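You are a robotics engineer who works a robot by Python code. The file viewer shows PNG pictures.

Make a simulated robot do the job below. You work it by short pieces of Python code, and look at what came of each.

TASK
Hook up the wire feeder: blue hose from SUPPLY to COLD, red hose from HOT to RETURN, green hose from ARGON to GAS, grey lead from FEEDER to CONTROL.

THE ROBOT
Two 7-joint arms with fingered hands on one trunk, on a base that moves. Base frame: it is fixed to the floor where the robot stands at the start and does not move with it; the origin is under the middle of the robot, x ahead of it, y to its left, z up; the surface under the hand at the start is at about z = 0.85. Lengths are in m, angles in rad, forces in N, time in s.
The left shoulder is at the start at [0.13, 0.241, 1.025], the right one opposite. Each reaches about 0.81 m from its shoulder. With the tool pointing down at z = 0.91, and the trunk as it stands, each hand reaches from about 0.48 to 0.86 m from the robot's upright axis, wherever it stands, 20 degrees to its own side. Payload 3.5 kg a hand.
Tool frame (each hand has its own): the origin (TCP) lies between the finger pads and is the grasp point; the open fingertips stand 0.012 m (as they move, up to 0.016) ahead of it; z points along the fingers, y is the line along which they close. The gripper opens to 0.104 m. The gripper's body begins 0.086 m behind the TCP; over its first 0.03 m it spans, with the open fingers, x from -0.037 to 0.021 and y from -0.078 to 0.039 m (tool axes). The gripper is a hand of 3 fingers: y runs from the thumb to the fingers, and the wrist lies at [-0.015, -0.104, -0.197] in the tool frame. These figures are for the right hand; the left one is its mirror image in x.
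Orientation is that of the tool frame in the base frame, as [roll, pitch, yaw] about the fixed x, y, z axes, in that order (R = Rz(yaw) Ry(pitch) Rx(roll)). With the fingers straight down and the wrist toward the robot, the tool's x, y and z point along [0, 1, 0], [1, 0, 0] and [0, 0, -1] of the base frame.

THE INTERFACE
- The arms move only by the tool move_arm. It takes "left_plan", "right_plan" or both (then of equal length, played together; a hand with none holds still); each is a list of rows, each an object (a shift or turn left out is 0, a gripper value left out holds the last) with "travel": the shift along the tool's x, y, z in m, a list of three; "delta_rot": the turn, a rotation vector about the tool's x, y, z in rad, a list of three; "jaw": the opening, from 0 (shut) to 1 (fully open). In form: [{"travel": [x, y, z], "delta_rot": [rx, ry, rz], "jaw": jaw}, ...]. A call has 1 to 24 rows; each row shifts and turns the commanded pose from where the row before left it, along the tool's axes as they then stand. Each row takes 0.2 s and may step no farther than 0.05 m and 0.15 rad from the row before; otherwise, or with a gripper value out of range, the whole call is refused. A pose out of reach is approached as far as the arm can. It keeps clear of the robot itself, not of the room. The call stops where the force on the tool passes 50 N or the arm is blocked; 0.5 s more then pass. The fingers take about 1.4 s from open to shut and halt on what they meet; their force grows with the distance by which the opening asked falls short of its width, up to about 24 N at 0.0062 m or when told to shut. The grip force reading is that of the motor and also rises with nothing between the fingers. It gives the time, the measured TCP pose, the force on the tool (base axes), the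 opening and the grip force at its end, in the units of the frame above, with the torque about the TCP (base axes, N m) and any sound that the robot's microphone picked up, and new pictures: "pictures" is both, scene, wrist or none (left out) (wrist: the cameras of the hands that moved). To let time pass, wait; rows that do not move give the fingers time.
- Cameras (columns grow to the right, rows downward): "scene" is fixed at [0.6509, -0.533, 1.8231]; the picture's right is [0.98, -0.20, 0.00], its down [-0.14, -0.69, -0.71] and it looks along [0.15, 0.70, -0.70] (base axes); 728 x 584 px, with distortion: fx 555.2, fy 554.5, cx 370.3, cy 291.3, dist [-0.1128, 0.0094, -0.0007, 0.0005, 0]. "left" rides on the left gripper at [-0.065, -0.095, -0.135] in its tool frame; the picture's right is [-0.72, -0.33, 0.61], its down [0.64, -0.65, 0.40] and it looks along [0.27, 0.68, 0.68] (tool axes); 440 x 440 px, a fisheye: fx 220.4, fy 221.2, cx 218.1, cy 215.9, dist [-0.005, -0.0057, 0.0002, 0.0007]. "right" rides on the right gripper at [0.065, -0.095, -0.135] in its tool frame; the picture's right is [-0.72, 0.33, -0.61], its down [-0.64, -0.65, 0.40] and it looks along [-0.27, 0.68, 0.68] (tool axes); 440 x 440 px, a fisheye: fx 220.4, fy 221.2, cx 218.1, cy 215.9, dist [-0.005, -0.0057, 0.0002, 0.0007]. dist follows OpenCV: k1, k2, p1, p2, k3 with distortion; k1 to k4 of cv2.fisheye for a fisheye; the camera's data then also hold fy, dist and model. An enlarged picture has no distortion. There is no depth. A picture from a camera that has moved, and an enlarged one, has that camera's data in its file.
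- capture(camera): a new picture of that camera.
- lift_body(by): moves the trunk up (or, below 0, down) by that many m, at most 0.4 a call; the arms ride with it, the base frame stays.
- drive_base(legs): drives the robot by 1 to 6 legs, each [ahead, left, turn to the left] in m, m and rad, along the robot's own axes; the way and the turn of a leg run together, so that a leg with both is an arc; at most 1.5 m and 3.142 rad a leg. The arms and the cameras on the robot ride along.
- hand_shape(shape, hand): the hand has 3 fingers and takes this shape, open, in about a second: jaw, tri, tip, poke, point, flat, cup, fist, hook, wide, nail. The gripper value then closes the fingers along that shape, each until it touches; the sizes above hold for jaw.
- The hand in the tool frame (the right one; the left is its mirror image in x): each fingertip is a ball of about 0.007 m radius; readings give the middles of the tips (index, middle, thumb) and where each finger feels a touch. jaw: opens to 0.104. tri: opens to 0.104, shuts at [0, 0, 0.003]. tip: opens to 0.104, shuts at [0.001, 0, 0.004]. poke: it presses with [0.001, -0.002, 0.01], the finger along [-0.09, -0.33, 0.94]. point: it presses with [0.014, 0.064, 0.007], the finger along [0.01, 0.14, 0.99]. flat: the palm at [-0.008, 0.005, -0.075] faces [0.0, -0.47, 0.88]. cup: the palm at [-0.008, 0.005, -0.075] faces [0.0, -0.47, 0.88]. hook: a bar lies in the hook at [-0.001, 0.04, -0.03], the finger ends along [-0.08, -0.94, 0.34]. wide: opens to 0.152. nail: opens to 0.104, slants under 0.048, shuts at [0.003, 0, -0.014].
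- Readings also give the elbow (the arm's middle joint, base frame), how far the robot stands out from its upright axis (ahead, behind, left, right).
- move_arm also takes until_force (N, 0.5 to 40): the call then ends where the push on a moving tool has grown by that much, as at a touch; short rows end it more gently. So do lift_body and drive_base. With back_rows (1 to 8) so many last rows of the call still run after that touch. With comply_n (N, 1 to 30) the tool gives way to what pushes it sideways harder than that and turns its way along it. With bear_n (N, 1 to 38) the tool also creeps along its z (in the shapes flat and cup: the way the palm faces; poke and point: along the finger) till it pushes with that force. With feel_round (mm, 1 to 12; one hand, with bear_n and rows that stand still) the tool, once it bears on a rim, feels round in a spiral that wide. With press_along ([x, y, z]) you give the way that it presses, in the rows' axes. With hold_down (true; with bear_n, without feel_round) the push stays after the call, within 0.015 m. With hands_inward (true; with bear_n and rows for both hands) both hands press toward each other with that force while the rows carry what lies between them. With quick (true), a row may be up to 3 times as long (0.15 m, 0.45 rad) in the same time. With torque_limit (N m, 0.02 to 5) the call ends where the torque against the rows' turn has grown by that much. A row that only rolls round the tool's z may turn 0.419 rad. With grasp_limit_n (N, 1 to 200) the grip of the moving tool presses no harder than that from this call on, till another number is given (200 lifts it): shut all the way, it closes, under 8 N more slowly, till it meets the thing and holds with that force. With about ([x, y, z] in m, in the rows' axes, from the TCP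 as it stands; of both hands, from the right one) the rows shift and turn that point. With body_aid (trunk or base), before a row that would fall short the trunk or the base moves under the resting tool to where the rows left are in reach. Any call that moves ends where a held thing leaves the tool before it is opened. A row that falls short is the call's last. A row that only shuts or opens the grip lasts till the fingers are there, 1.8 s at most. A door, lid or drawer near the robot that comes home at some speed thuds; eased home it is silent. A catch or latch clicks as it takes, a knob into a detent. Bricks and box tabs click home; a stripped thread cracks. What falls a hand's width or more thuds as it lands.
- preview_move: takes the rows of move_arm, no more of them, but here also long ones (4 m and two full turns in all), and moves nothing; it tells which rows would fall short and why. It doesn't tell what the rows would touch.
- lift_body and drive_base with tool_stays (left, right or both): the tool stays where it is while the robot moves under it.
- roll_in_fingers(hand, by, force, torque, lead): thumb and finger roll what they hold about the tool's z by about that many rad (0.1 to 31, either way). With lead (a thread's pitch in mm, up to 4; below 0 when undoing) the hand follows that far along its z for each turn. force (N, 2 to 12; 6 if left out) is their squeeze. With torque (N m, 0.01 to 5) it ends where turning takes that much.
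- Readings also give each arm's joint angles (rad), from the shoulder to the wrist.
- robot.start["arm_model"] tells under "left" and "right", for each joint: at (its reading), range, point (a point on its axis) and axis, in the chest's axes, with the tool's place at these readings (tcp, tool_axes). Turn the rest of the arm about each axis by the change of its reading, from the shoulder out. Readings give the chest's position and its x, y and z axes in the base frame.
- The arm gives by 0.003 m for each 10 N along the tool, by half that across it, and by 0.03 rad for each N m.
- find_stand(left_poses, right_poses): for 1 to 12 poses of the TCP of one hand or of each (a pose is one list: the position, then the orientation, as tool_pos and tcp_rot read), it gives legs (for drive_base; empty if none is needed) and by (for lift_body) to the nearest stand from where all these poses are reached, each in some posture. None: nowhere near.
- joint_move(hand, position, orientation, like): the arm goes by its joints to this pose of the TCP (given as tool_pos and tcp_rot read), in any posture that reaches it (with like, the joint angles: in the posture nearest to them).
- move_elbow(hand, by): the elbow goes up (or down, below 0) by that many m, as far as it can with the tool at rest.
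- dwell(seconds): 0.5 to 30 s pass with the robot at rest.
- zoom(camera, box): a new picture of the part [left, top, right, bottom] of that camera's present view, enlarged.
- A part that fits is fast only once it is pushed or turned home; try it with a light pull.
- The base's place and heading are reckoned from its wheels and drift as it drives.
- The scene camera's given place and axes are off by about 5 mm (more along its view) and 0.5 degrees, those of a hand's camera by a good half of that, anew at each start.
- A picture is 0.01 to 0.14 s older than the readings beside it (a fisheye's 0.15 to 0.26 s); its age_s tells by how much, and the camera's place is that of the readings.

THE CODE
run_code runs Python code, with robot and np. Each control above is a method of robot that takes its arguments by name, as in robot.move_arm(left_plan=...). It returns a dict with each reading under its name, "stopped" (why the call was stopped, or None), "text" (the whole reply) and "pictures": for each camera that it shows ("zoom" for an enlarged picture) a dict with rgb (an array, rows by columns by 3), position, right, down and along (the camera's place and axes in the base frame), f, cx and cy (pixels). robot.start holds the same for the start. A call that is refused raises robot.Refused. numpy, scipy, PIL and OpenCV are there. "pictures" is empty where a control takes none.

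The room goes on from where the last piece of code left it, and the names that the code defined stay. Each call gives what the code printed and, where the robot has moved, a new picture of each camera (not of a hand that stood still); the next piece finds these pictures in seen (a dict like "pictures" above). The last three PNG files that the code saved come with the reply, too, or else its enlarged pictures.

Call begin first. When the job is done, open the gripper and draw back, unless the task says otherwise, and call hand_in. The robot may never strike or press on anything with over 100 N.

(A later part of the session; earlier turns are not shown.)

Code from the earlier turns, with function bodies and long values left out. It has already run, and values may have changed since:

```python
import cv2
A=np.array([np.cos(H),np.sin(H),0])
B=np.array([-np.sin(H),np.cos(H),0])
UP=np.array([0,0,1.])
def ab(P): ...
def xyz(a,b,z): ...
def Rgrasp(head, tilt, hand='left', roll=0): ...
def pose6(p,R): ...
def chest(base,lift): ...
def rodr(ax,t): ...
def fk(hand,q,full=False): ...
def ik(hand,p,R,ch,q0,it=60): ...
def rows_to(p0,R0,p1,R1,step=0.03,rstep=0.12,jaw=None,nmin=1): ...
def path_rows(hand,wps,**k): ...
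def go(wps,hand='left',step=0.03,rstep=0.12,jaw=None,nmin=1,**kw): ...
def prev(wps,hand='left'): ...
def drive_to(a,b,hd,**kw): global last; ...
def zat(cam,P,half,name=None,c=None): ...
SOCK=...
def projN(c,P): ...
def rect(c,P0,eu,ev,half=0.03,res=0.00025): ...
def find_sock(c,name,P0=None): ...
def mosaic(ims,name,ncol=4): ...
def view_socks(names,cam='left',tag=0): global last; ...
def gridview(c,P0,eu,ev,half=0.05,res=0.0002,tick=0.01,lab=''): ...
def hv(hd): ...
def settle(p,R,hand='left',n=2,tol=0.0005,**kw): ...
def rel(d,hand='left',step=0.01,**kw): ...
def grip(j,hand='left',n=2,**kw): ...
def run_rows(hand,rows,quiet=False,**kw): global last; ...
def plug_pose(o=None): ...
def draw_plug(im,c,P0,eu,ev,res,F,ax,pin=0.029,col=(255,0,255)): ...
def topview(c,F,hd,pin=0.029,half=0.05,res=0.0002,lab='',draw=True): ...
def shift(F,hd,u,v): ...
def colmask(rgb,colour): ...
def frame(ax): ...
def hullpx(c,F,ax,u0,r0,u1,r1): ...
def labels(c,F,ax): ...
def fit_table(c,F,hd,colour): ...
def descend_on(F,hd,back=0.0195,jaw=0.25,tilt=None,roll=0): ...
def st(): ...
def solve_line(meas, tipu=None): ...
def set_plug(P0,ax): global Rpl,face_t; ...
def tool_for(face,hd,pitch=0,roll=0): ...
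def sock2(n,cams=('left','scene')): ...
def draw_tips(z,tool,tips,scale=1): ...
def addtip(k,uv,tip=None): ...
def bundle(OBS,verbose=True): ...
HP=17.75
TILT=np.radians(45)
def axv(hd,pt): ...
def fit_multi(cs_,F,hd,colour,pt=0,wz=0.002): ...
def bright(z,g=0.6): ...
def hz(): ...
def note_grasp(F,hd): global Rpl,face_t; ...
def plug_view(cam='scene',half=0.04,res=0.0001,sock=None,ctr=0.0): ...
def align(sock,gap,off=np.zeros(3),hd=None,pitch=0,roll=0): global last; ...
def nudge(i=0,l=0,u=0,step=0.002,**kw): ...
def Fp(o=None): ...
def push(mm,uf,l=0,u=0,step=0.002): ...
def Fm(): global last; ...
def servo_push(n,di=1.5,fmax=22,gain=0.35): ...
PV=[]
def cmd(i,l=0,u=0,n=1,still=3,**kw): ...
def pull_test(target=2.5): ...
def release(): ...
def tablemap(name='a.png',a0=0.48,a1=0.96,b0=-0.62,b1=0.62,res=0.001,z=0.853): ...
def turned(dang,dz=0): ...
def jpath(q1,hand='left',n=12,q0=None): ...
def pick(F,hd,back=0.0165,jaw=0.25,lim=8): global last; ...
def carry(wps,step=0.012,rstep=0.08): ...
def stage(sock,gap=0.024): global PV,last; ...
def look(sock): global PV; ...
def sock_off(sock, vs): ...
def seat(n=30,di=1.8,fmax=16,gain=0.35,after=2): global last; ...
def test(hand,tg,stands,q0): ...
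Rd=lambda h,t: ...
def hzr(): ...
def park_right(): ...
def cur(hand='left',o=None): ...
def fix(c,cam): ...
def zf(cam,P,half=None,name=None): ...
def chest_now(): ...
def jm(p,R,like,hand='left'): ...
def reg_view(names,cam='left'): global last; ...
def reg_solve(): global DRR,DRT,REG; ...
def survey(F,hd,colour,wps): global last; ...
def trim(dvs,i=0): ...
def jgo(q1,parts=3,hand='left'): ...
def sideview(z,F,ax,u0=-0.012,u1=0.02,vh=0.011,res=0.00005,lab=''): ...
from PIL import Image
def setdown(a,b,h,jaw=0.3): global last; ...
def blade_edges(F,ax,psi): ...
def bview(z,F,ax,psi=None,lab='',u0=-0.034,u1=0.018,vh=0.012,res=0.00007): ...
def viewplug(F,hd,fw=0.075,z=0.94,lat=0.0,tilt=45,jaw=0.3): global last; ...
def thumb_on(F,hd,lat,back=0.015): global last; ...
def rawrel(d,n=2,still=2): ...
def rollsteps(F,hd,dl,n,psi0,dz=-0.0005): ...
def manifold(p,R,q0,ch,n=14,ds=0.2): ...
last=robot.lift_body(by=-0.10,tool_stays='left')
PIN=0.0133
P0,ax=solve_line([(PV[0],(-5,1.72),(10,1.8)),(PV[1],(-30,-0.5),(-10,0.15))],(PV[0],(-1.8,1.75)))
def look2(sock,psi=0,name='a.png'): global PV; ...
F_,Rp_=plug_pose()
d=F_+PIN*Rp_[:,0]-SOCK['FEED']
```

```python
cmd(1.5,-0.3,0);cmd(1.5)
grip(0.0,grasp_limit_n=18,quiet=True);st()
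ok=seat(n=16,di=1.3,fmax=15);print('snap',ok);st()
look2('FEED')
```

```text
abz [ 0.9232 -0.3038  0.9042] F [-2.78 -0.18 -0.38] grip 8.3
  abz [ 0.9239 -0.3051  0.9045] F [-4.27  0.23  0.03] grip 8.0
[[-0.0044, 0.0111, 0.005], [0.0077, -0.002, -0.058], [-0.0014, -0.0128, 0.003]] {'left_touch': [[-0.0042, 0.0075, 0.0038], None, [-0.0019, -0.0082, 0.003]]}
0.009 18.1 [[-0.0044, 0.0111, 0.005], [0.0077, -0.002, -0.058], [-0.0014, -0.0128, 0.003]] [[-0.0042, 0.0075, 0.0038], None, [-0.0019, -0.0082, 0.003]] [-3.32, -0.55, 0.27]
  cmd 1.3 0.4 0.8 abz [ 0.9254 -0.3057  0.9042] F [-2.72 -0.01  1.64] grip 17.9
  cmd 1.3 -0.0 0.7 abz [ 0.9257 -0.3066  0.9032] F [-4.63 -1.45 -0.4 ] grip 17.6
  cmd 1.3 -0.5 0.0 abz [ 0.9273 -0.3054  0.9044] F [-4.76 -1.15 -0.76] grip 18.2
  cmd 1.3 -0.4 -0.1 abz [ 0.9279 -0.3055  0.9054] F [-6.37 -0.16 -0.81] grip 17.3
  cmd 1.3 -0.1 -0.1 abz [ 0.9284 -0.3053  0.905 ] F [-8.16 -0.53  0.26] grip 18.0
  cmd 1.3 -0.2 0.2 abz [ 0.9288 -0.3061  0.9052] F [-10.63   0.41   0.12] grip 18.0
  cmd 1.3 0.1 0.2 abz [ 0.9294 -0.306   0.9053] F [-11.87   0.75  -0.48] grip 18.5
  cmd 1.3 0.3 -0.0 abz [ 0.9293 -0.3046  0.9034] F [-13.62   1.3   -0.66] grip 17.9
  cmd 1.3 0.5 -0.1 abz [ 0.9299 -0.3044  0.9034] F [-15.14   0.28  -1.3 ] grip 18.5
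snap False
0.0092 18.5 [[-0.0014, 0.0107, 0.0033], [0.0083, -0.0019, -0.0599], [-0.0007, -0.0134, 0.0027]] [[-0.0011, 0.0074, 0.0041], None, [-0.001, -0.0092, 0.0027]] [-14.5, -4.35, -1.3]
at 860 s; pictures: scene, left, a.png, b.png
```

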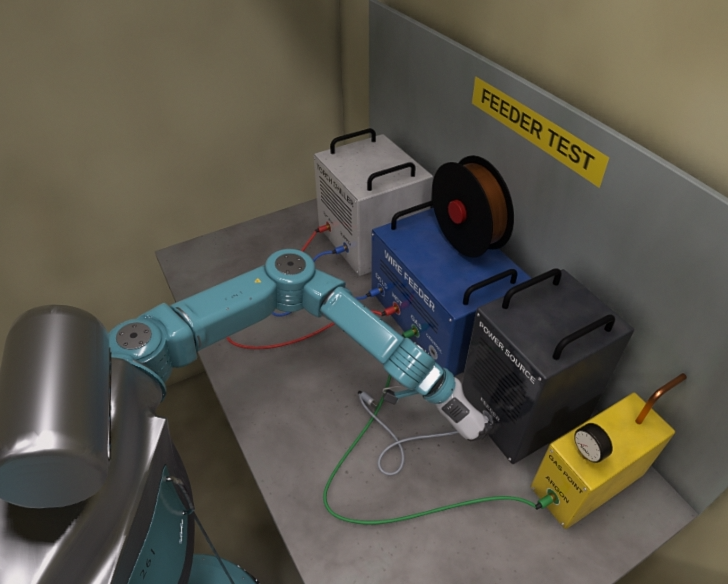

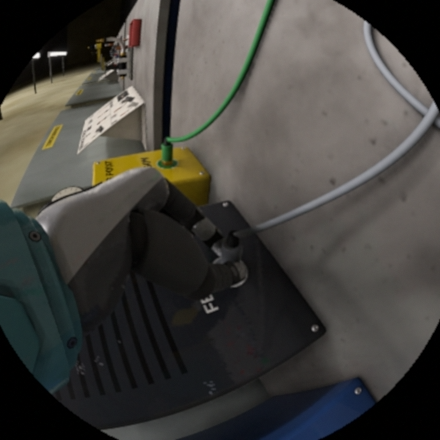

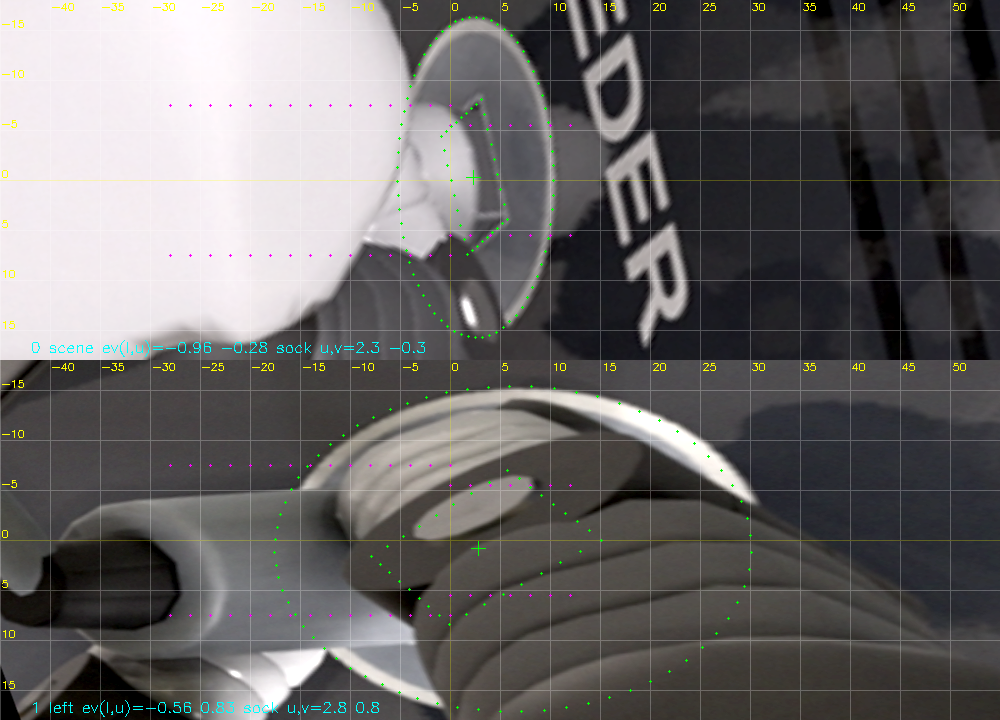

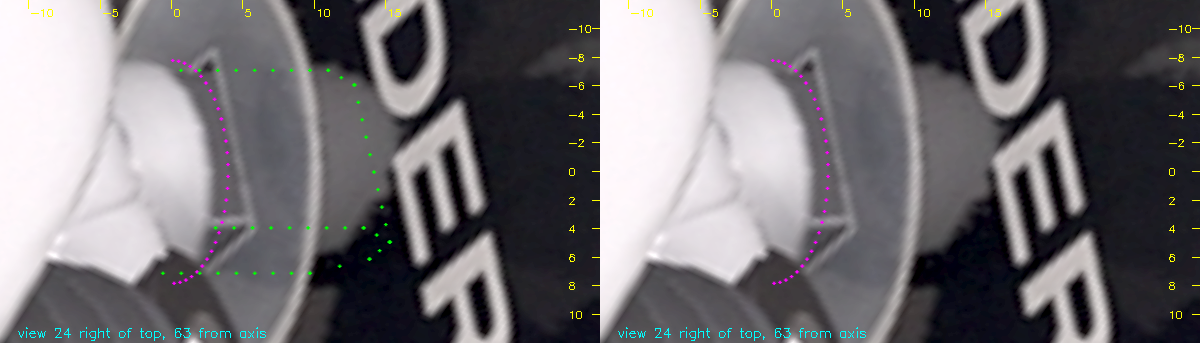

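```python
grip(0.0,grasp_limit_n=22,quiet=True)
ok=seat(n=10,di=1.2,fmax=22);print('snap',ok);st();print(last['left_contact_torque'] if 'left_contact_torque' in last else [k for k in last])
look2('FEED')
```

```text
[[-0.0019, 0.0118, 0.0037], [0.0083, -0.0019, -0.0599], [-0.0007, -0.0129, 0.0027]] {'left_touch': [[-0.0025, 0.0071, 0.0032], None, [-0.0009, -0.0094, 0.0036]]}
>> ['heard: snap']
  cmd 1.2 0.1 -0.4 abz [ 0.9336 -0.305   0.9041] F [-11.17   0.39  -1.42] grip 21.8
  cmd 1.2 0.1 -0.4 abz [ 0.9339 -0.3049  0.904 ] F [-12.66   0.39  -1.22] grip 21.9
  cmd 1.2 0.1 -0.3 abz [ 0.9334 -0.3049  0.9045] F [-15.25   1.26  -1.12] grip 22.3
  cmd 1.2 0.4 -0.3 abz [ 0.9338 -0.3047  0.9046] F [-16.02   1.24   0.51] grip 22.4
  cmd 1.2 0.4 0.3 abz [ 0.9357 -0.3047  0.9036] F [-17.38   0.83   0.87] grip 22.2
  cmd 1.2 0.3 0.4 abz [ 0.936  -0.3048  0.9037] F [-17.97   0.58   0.63] grip 22.3
snap True
0.0083 22.3 [[-0.0016, 0.011, 0.0037], [0.0083, -0.0019, -0.0599], [-0.0021, -0.013, 0.0038]] [[-0.0027, 0.0066, 0.0039], None, [-0.0023, -0.0089, 0.0032]] [-17.29, -4.93, 0.63]
['stopped', 'text', 'time', 'left_tool_pos', 'left_tcp_rot', 'left_contact_force', 'left_mean force', 'left_moment', 'left_finger_gap', 'left_grip_force', 'left_shape', 'left_fingertips', 'left_touch', 'left_joint angles', 'left_elbow', 'right_tool_pos', 'right_tcp_rot', 'right_contact_force', 'right_mean force', 'right_moment', 'right_finger_gap', 'right_grip_force', 'right_shape', 'right_fingertips', 'right_joint angles', 'right_elbow', "left joints allow a turn about the tool's z of", 'trunk travel left (down, up)', 'robot x, y, heading', 'stands out', 'chest position', 'chest axes', 'pictures']
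at 867 s; pictures: scene, left, a.png, b.png
```

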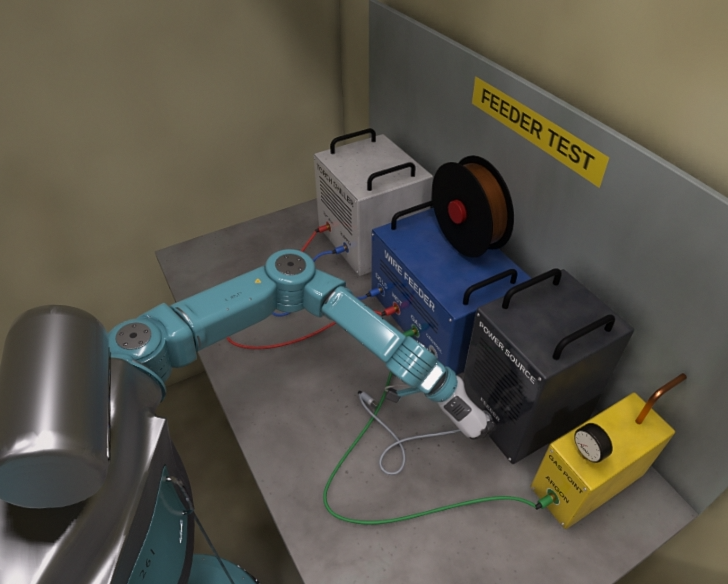

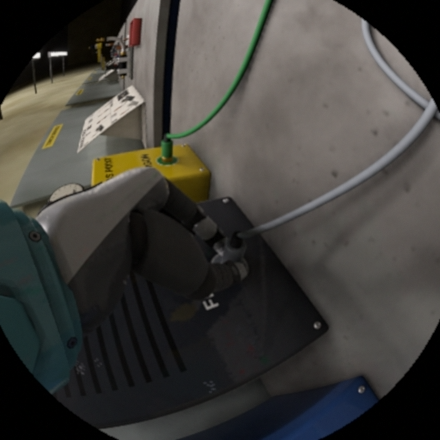

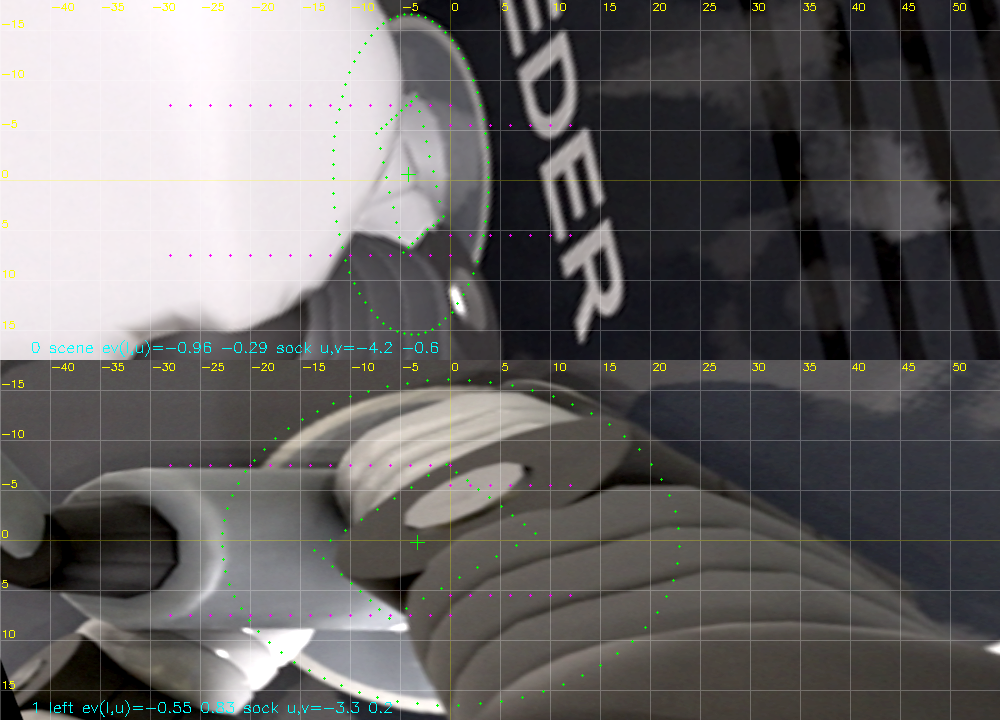

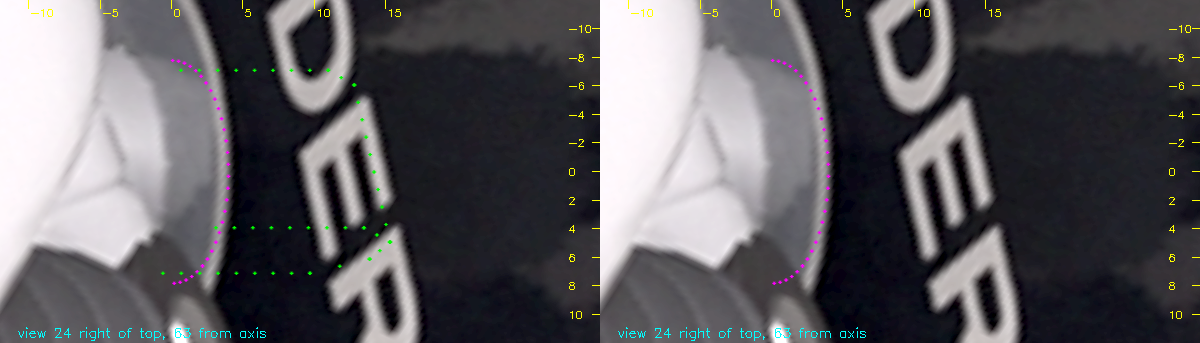

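```python
pull_test();release()
w=[(xyz(0.84,-0.29,0.99),Rgrasp(np.radians(HP),TILT)),(xyz(0.80,0.12,1.03),Rgrasp(np.radians(30),TILT))]
go(w[:1],quiet=True);last=robot.dwell(seconds=0.5)
zl=zf('left',SOCK['FEED']-0.015*hv(HP),45)
o=prev(w[1:])
if 'fall short' not in o['text']: go(w[1:])
last=robot.dwell(seconds=0.5)
zs=zf('scene',SOCK['FEED']-0.015*hv(HP));mosaic([bright(zl),bright(zs)] if False else [zl['rgb'],zs['rgb']],'b.png',2);tablemap('a.png',b0=-0.55,b1=0.25)
```

```text
abz [ 0.9356 -0.3047  0.9038] F [-11.95  -1.17  -1.49] grip 21.7
  abz [ 0.9344 -0.305   0.9036] F [-7.17 -1.44 -1.79] grip 22.3
  abz [ 0.9344 -0.3054  0.9049] F [ 0.83 -1.85 -2.13] grip 21.8
  abz [ 0.9341 -0.3054  0.905 ] F [ 3.63 -2.51 -2.66] grip 22.1
  abz [ 0.9345 -0.3056  0.9051] F [ 0.75 -1.46 -1.85] grip 22.4
t 873.6 stopped: None
left pos [ 0.9826 -0.0084  0.9052] ab [ 0.9357 -0.3002  0.9052] rot [-2.982, -0.746, 0.229] F [0.7, 0.1, 0.4] M [-0.01, -0.02, 0.02] gap 0.0331 grip 0.2 q [1.644, 0.892, -1.592, 1.595, 0.895, -0.763, -0.278]
[[0.001, 0.0226, 0.0033], [0.0088, -0.0044, -0.0476], [0.0006, -0.0243, 0.0034]] {}
  abz [ 0.9291 -0.3045  0.9049] F [-0.01  0.63  0.1 ] grip 0.2
  abz [ 0.9193 -0.3053  0.9484] F [-0.1   0.35 -0.1 ] grip 0.0
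PREVIEW every row is in reach
left fingertips at the last pose, as now bent (base frame): [[0.741, 0.339, 1.028], [0.702, 0.347, 1.071], [0.717, 0.379, 1.029]]
t 880.6 stopped: None
left pos [0.73   0.3566 1.0318] ab [0.803  0.1234 1.0318] rot [3.138, -0.79, 0.528] F [0.1, 0.8, 0.9] M [-0.04, 0.01, -0.01] gap 0.0331 grip 0.2 q [1.883, 2.281, -1.426, 2.084, 1.868, -0.864, -1.321]
at 881 s; pictures: scene, left, b.png, a.png
```

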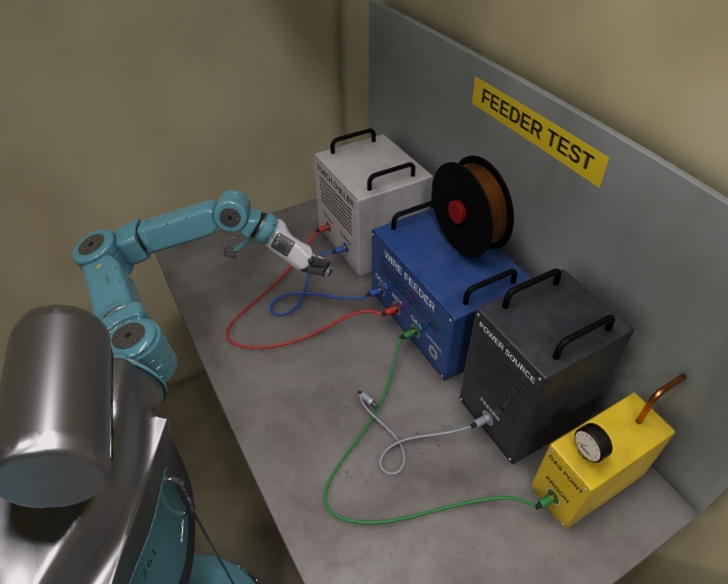

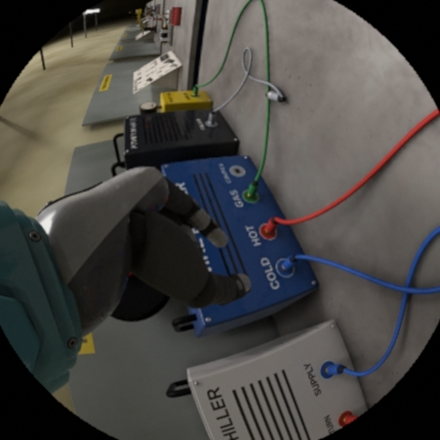

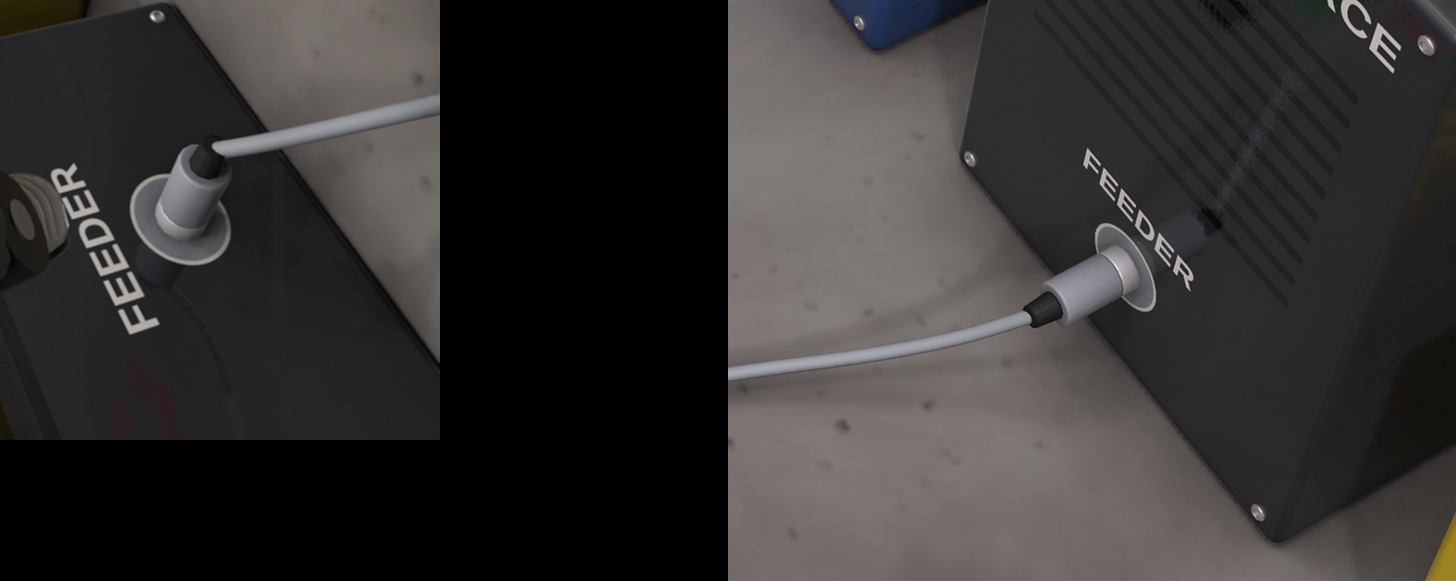

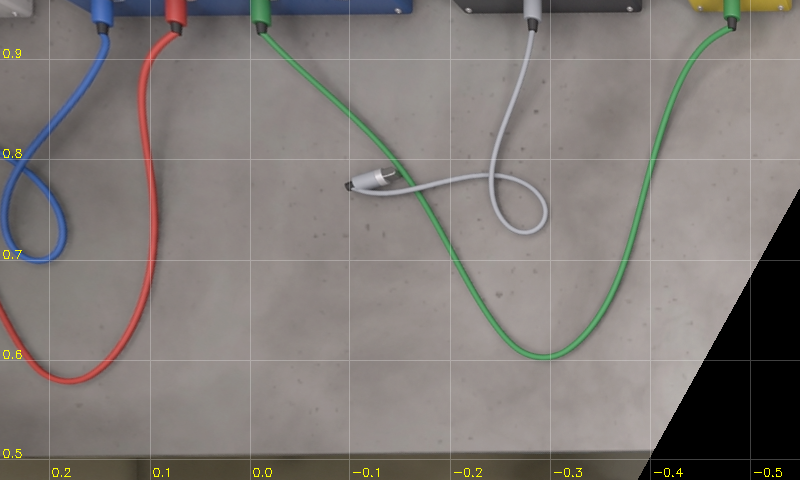

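```python
F1=xyz(0.783,-0.130,0.858);h1=-55
z=zf('scene',F1,40,'z.png')
mosaic([gridview(z,F1,-B,-A,0.06,0.00015,0.01),topview(z,F1,h1,0.013,res=0.000125)],'a.png',2)
Image.fromarray(bview(z,F1,hv(h1))).save('b.png')
```

```text
at 881 s; pictures: z.png, a.png, b.png
```

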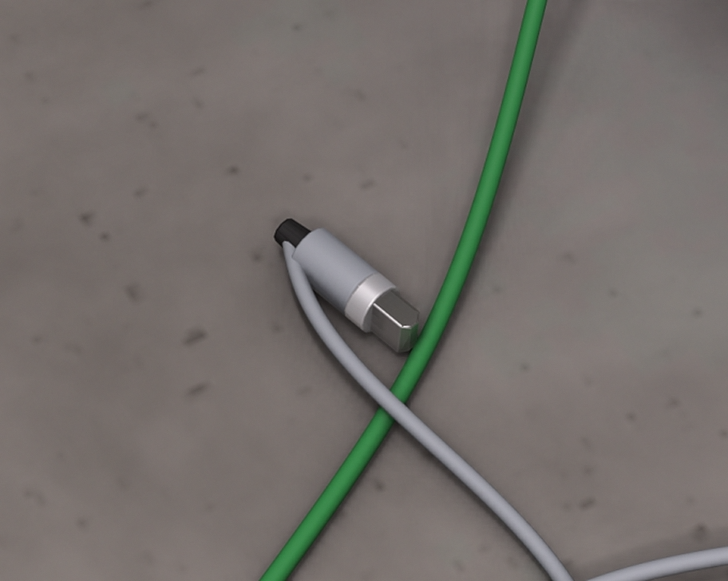

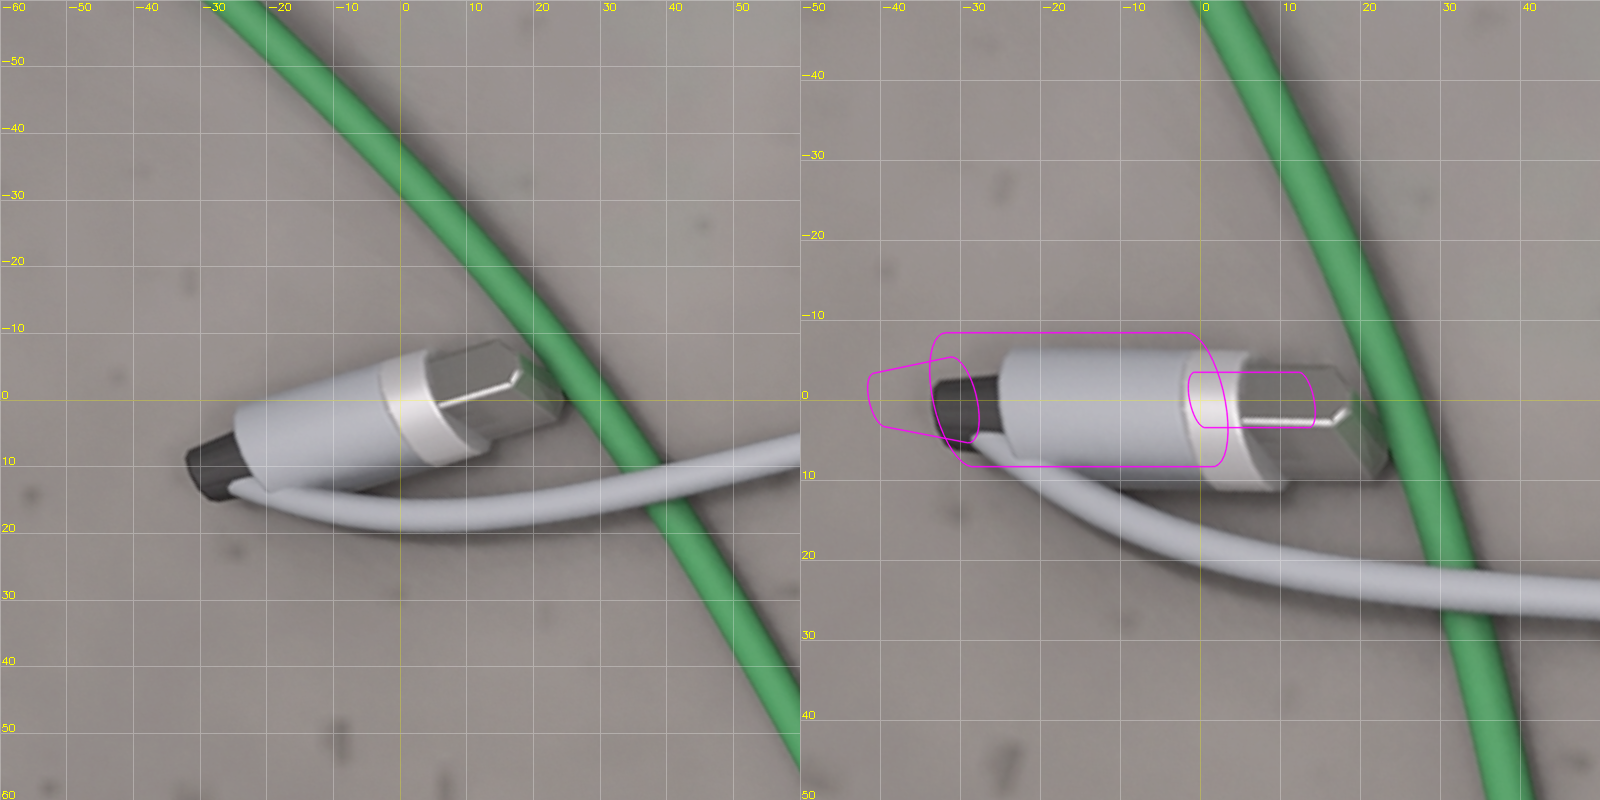

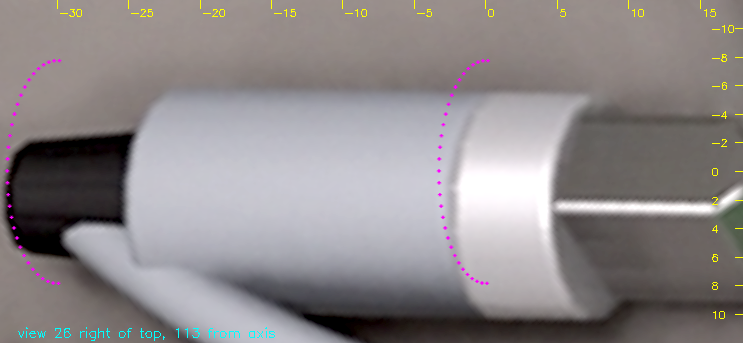

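```python
F1=shift(F1,h1,8.0,2.4)
print(ab(F1));qc=last['left_joint angles'];ch=chest_now()
for t in (0,15,30,45):
    q=qc
    for (P,h) in [(xyz(0.78,-0.05,0.95),-20),(F1-0.015*hv(h1),h1),(xyz(0.735,-0.095,0.865),10)]:
        q,e,m,W=ik('left',P,Rgrasp(np.radians(h),np.radians(t)),ch,q);print(t,h,np.round(q,2),'e%.3f m%.2f'%(e,m),'elbow',ab(W[3]),'wrist',ab(W[5]))
```

```text
[ 0.7831 -0.1384  0.858 ]
0 -20 [ 1.47  1.43 -1.17  1.55  2.17 -1.64 -1.49] e0.000 m0.37 elbow [0.6214 0.1752 1.1195] wrist [0.8553 0.024  1.1472]
0 -55 [ 1.49  1.06 -1.41  1.35  2.05 -1.72 -1.96] e0.000 m0.28 elbow [0.68   0.0837 1.0872] wrist [ 0.8827 -0.1066  1.0552]
0 10 [ 1.16  1.61 -1.21  1.98  2.04 -0.91 -1.  ] e0.000 m0.53 elbow [0.5821 0.2092 1.1293] wrist [0.7632 0.0067 1.0622]
15 -20 [ 1.49  1.61 -1.25  1.73  2.24 -1.37 -1.68] e0.000 m0.62 elbow [0.5812 0.2098 1.1337] wrist [0.8143 0.0552 1.1444]
15 -55 [ 1.23  1.19 -1.09  1.47  2.06 -1.61 -2.11] e0.000 m0.39 elbow [0.6549 0.1243 1.07  ] wrist [ 0.867  -0.0575  1.0524]
15 10 [ 0.99  1.75 -1.15  2.18  1.85 -0.59 -0.99] e0.000 m0.33 elbow [0.5565 0.2242 1.1575] wrist [0.7121 0.0133 1.0594]
30 -20 [ 1.74  1.77 -1.56  1.88  2.29 -1.14 -1.9 ] e0.000 m0.58 elbow [0.539  0.2351 1.1302] wrist [0.7752 0.085  1.1283]
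30 -55 [ 0.86  1.26 -0.73  1.54  2.14 -1.49 -2.33] e0.000 m0.51 elbow [0.6278 0.1554 1.0561] wrist [ 0.8521 -0.0108  1.0363]
30 10 [ 0.02  2.16 -0.63  2.35  1.92  0.23 -1.1 ] e0.000 m0.16 elbow [0.587  0.1565 1.2752] wrist [0.6634 0.0195 1.0433]
45 -20 [ 2.03  1.93 -1.85  1.97  2.3  -1.   -2.13] e0.000 m0.54 elbow [0.498  0.2503 1.1007] wrist [0.7409 0.1112 1.1001]
45 -55 [ 0.4   1.2  -0.22  1.55  2.17 -1.47 -2.54] e0.000 m0.46 elbow [0.5974 0.1711 1.0211] wrist [0.8389 0.0304 1.0081]
45 10 [-0.38  0.59  0.61  2.45  1.1  -1.06 -1.28] e0.000 m0.06 elbow [0.4083 0.1772 0.9144] wrist [0.6205 0.025  1.0151]
at 881 s; pictures: none, as the robot has not moved
```

```python
T30=np.radians(30);G=F1-0.016*hv(h1)
w=[(xyz(0.77,-0.02,0.98),Rgrasp(np.radians(-10),T30)),(np.r_[(G+0.02*hv(h1))[:2],0.93],Rgrasp(np.radians(h1),T30))]
o=prev(w+[(np.r_[G[:2],0.865],None),(xyz(0.745,-0.10,0.866),Rgrasp(np.radians(5),T30))])
if 'fall short' not in o['text']:
    go(w,jaw=0.25,step=0.02,rstep=0.1);last=robot.dwell(seconds=0.6)
    za=zf('left',F1-0.012*hv(h1),48);zs=zf('scene',F1)
    mosaic([topview(za,F1,h1,0.013),topview(zs,F1,h1,0.013),topview(z,F1,h1,0.013)],'a.png',3);Image.fromarray(za['rgb']).save('b.png')
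```

```text
PREVIEW every row is in reach
left fingertips at the last pose, as now bent (base frame): [[0.743, 0.108, 0.861], [0.723, 0.133, 0.91], [0.738, 0.154, 0.862]]
t 884.8 stopped: None
left pos [0.7895 0.1028 0.927 ] ab [ 0.7844 -0.1366  0.927 ] rot [3.137, -0.525, -0.954] F [-0.2, -1.5, -0.5] M [-0.01, -0.01, 0.0] gap 0.0249 grip 0.1 q [1.84, 1.333, -1.74, 1.569, 2.403, -1.412, -2.32]
at 885 s; pictures: scene, left, a.png, b.png
```

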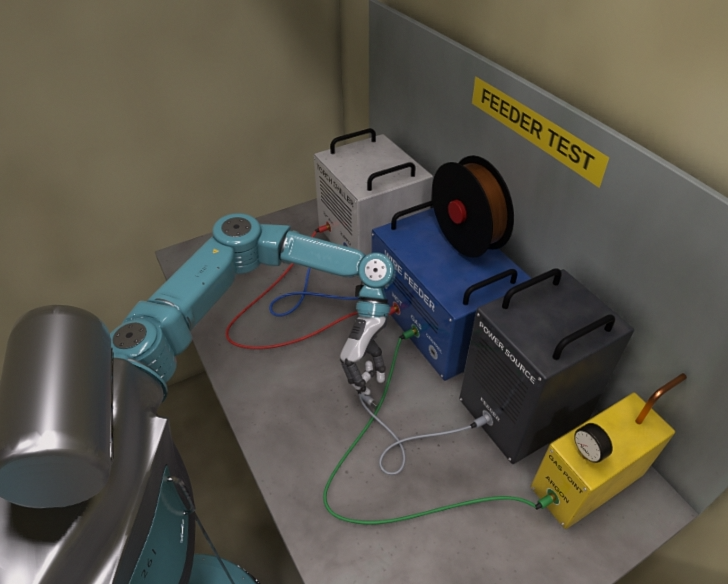

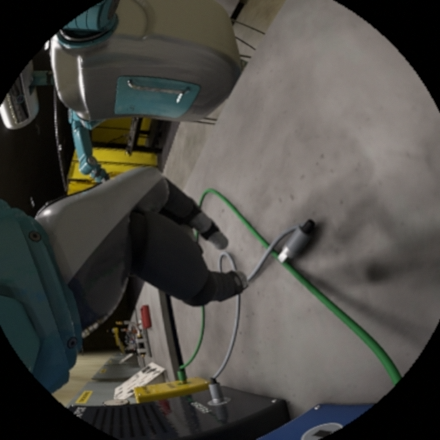

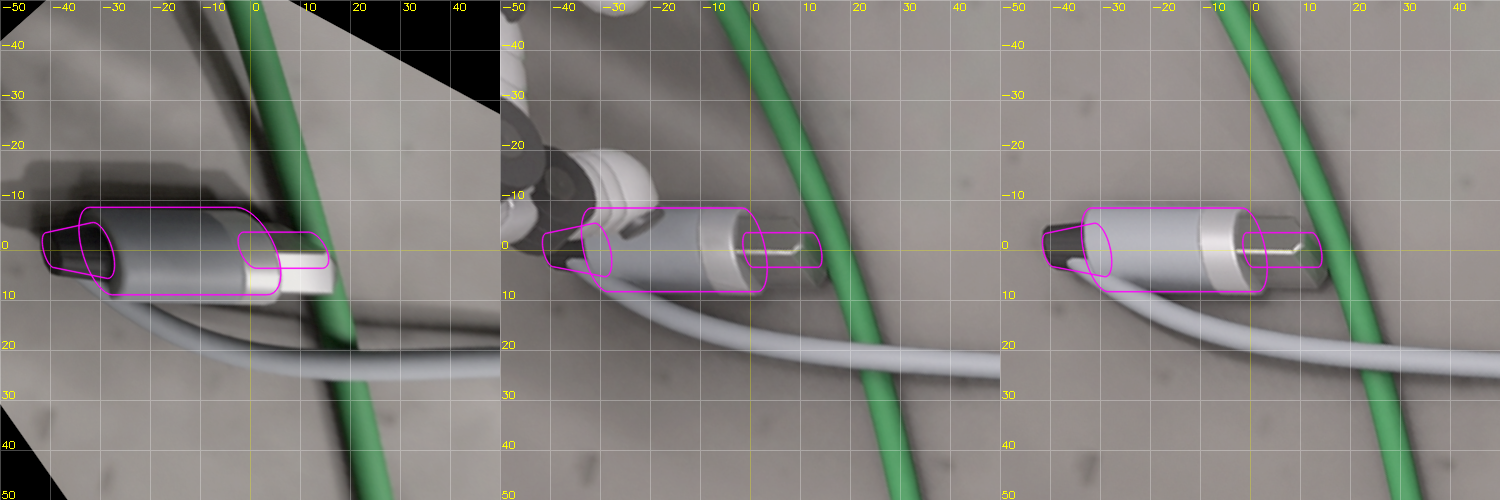

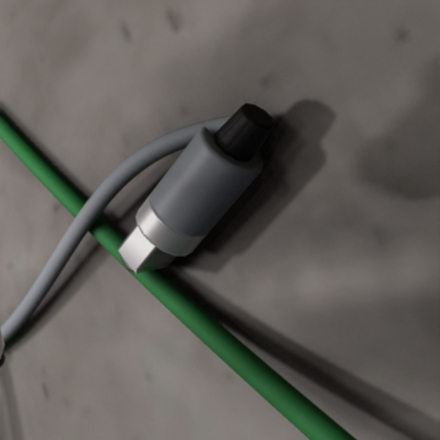

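```python
F1=shift(F1,h1,0,0.5)
G=F1-0.0135*hv(h1);Rg=Rgrasp(np.radians(h1),T30,roll=np.radians(-8))
go([(np.r_[G[:2],0.885],Rg)],jaw=0.185,step=0.012,quiet=True);settle(np.r_[G[:2],0.885],Rg,n=2);st()
o=go([(np.r_[G[:2],0.860],None)],step=0.002,until_force=1.5,quiet=True)
last=robot.dwell(seconds=0.5);st();print('z',cur()[0][2],(cur()[0]-G)@hv(h1)*1e3,-(cur()[0]-G)@hv(h1+90)*1e3)
zs=zf('scene',F1);mosaic([hz(),topview(zs,F1,h1,0.013)],'a.png',2)
```

```text
settled err mm [-1.4369  1.0864 -0.7014] rot deg [-0.194   0.144  -0.2347] [1.695, 1.299, -1.761, 1.419, 2.529, -1.464, -2.48]
0.0211 0.1 [[-0.0005, 0.0156, 0.0037], [0.0088, -0.0044, -0.0476], [-0.0001, -0.0176, 0.0025]] None None
t 890.3 stopped: stopped in row 13 (left hand): the force on the tool changed by as much as was asked; the commanded pose now lies on the row's line, as far along as the tool got
left pos [0.782  0.1143 0.8646] ab [ 0.7806 -0.1234  0.8646] rot [2.976, -0.519, -0.878] F [2.2, 0.3, 2.1] M [0.02, 0.0, 0.01] gap 0.0157 grip 0.1 q [1.644, 1.272, -1.761, 1.388, 2.532, -1.438, -2.522]
0.0167 0.1 [[0.0002, 0.0169, 0.0046], [0.0088, -0.0044, -0.0476], [0.0003, -0.0166, 0.0034]] [None, None, [-0.003, -0.0204, 0.0117]] [-0.2, 0.26, 1.71]
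z 0.8647985551656714 1.1643384832405623 -0.23023323467667908
at 891 s; pictures: scene, left, a.png
```

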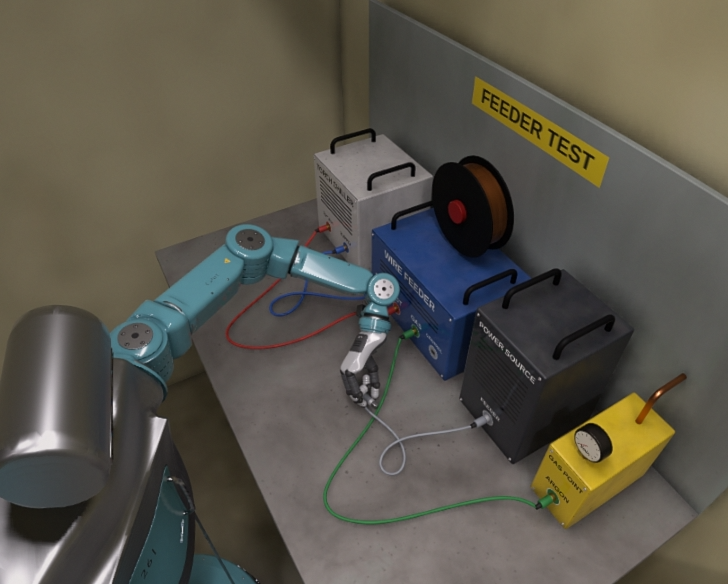

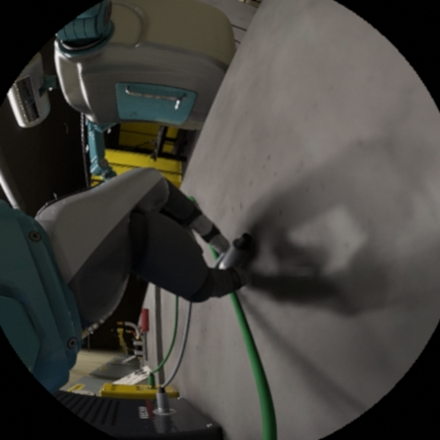

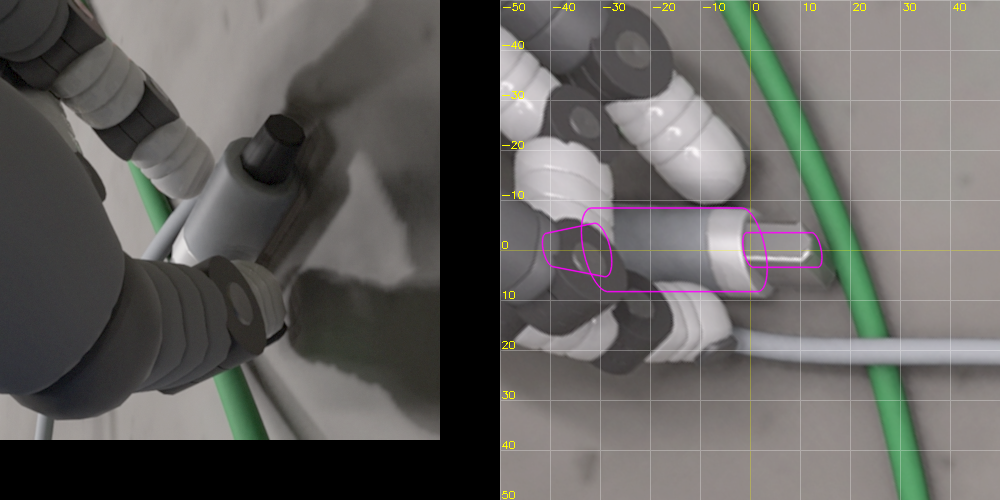

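```python
grip(0.0,grasp_limit_n=6,n=3,quiet=True);ims=[hz()];st()
p,R=cur();z0=p[2]
def Rsw(h): return Rgrasp(np.radians(h),T30,roll=np.radians(-8))
for (a,b,h) in [(0.768,-0.110,-48),(0.755,-0.10,-25)]:
    o=go([(xyz(a,b,z0+0.003),Rsw(h))],step=0.004,rstep=0.05,quiet=True);last=robot.dwell(seconds=0.5);st();ims.append(hz());print(last['left_joint angles'],ab(cur()[0]))
    if o['stopped']: break
P=cur()[0];P[2]=0.858;zs=zf('scene',P);ims.append(gridview(zs,P,-B,-A,0.05,0.0002,0.01));mosaic(ims,'a.png',4)
```

```text
[[-0.0011, 0.0114, 0.0042], [0.009, -0.0027, -0.0542], [-0.0005, -0.0146, 0.0032]] {'left_touch': [[-0.0003, 0.006, 0.0051], None, [-0.0003, -0.0089, 0.0056]]}
0.0089 5.2 [[-0.0011, 0.0114, 0.0042], [0.009, -0.0027, -0.0542], [-0.0005, -0.0146, 0.0032]] [[-0.0003, 0.006, 0.0051], None, [-0.0003, -0.0089, 0.0056]] [0.3, -0.1, 1.41]
0.0088 6.1 [[-0.0011, 0.0114, 0.0042], [0.008, -0.0019, -0.0588], [-0.0005, -0.0146, 0.0032]] [[-0.0006, 0.0056, 0.0052], None, [-0.001, -0.0096, 0.0054]] [0.1, 0.04, -0.19]
[1.635, 1.407, -1.751, 1.531, 2.527, -1.326, -2.443] [ 0.7687 -0.1112  0.8681]
0.0088 6.2 [[-0.0011, 0.0114, 0.0042], [0.008, -0.0019, -0.0588], [-0.0005, -0.0146, 0.0032]] [[-0.0012, 0.0057, 0.0045], None, [-0.0006, -0.0085, 0.0054]] [0.45, -0.12, 0.43]
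[1.593, 1.648, -1.742, 1.848, 2.491, -0.93, -2.189] [ 0.7554 -0.0995  0.8683]
at 898 s; pictures: scene, left, a.png
```

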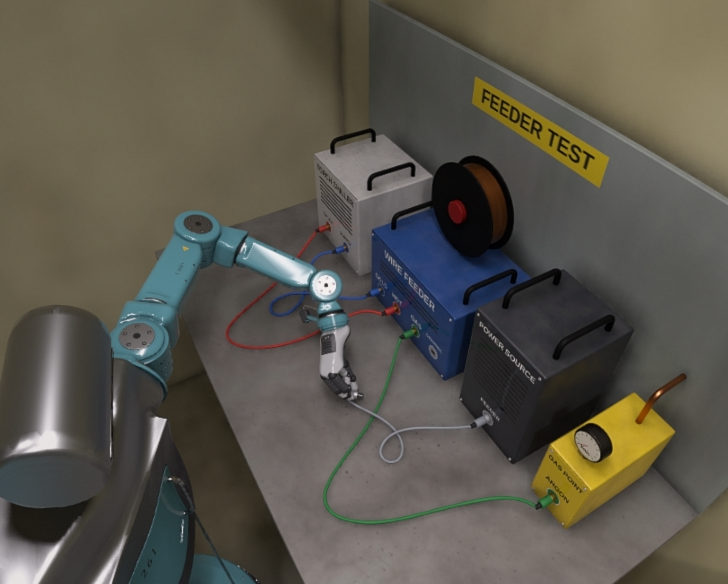

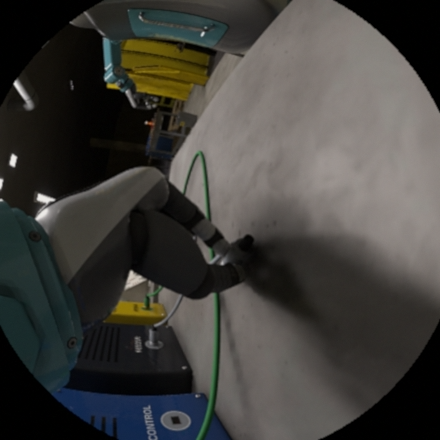

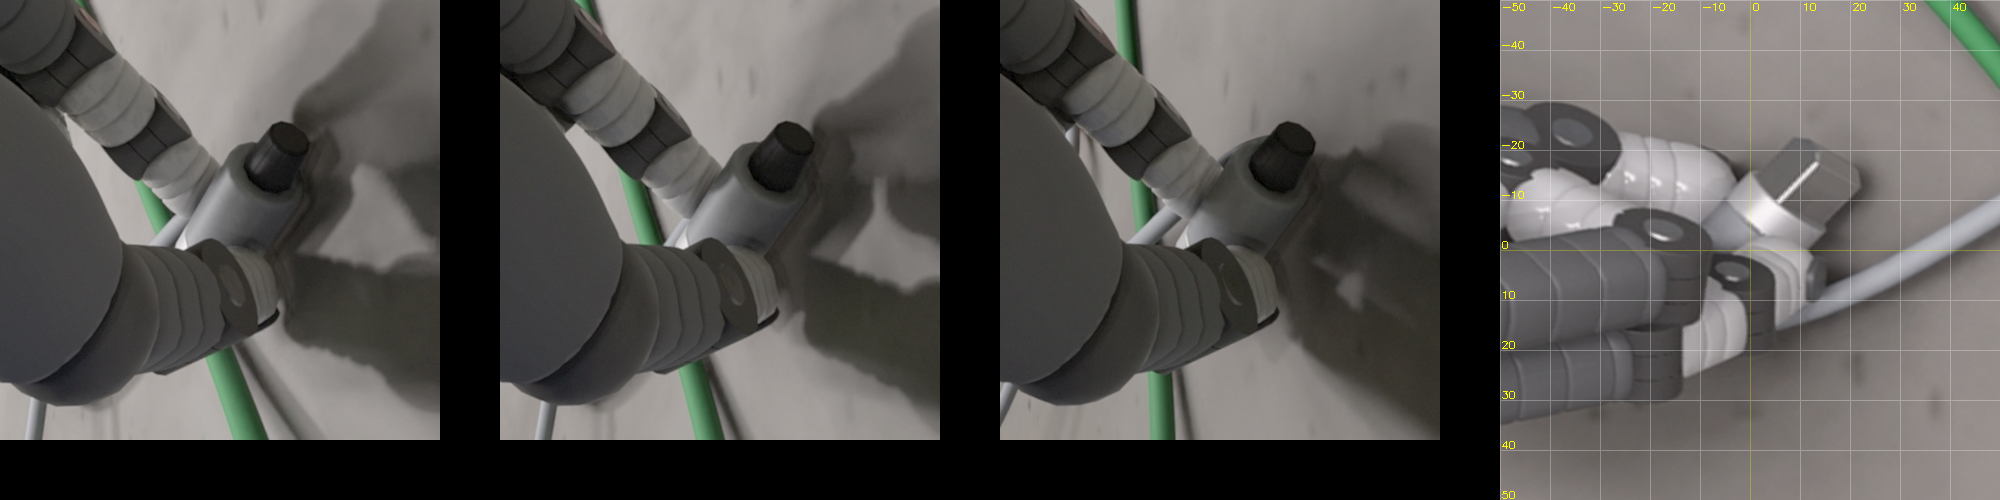

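```python
w=[(xyz(0.755,-0.095,z0+0.003),Rsw(0)),(xyz(0.757,-0.09,z0+0.003),Rsw(22))]
o=prev(w);ims=[]
if 'fall short' not in o['text']:
    for w_ in w:
        o=go([w_],step=0.004,rstep=0.05,quiet=True);last=robot.dwell(seconds=0.5);st();ims.append(hz());print(last['left_joint angles'],ab(cur()[0]))
        if o['stopped']: break
    P=cur()[0];P[2]=0.858;zs=zf('scene',P);ims.append(gridview(zs,P,-B,-A,0.05,0.0002,0.01));mosaic(ims,'a.png',4)
```

```text
PREVIEW every row is in reach
left fingertips at the last pose, as now bent (base frame): [[0.754, 0.132, 0.864], [0.724, 0.143, 0.921], [0.745, 0.156, 0.862]]
0.0088 5.8 [[-0.0011, 0.0114, 0.0042], [0.008, -0.0019, -0.0588], [-0.0005, -0.0146, 0.0032]] [[-0.0012, 0.0055, 0.0046], None, [-0.0011, -0.0094, 0.0054]] [0.2, -0.07, -0.32]
[1.478, 1.806, -1.707, 2.126, 2.276, -0.452, -1.758] [ 0.7548 -0.0946  0.8679]
0.0088 5.5 [[-0.0011, 0.0114, 0.0042], [0.008, -0.0019, -0.0588], [-0.0005, -0.0146, 0.0032]] [[-0.0007, 0.0055, 0.0052], None, [-0.0012, -0.0094, 0.0055]] [0.28, 0.21, 0.21]
[1.47, 1.84, -1.759, 2.325, 0.895, -0.279, -0.208] [ 0.7576 -0.0919  0.8664]
at 903 s; pictures: scene, left, a.png
```

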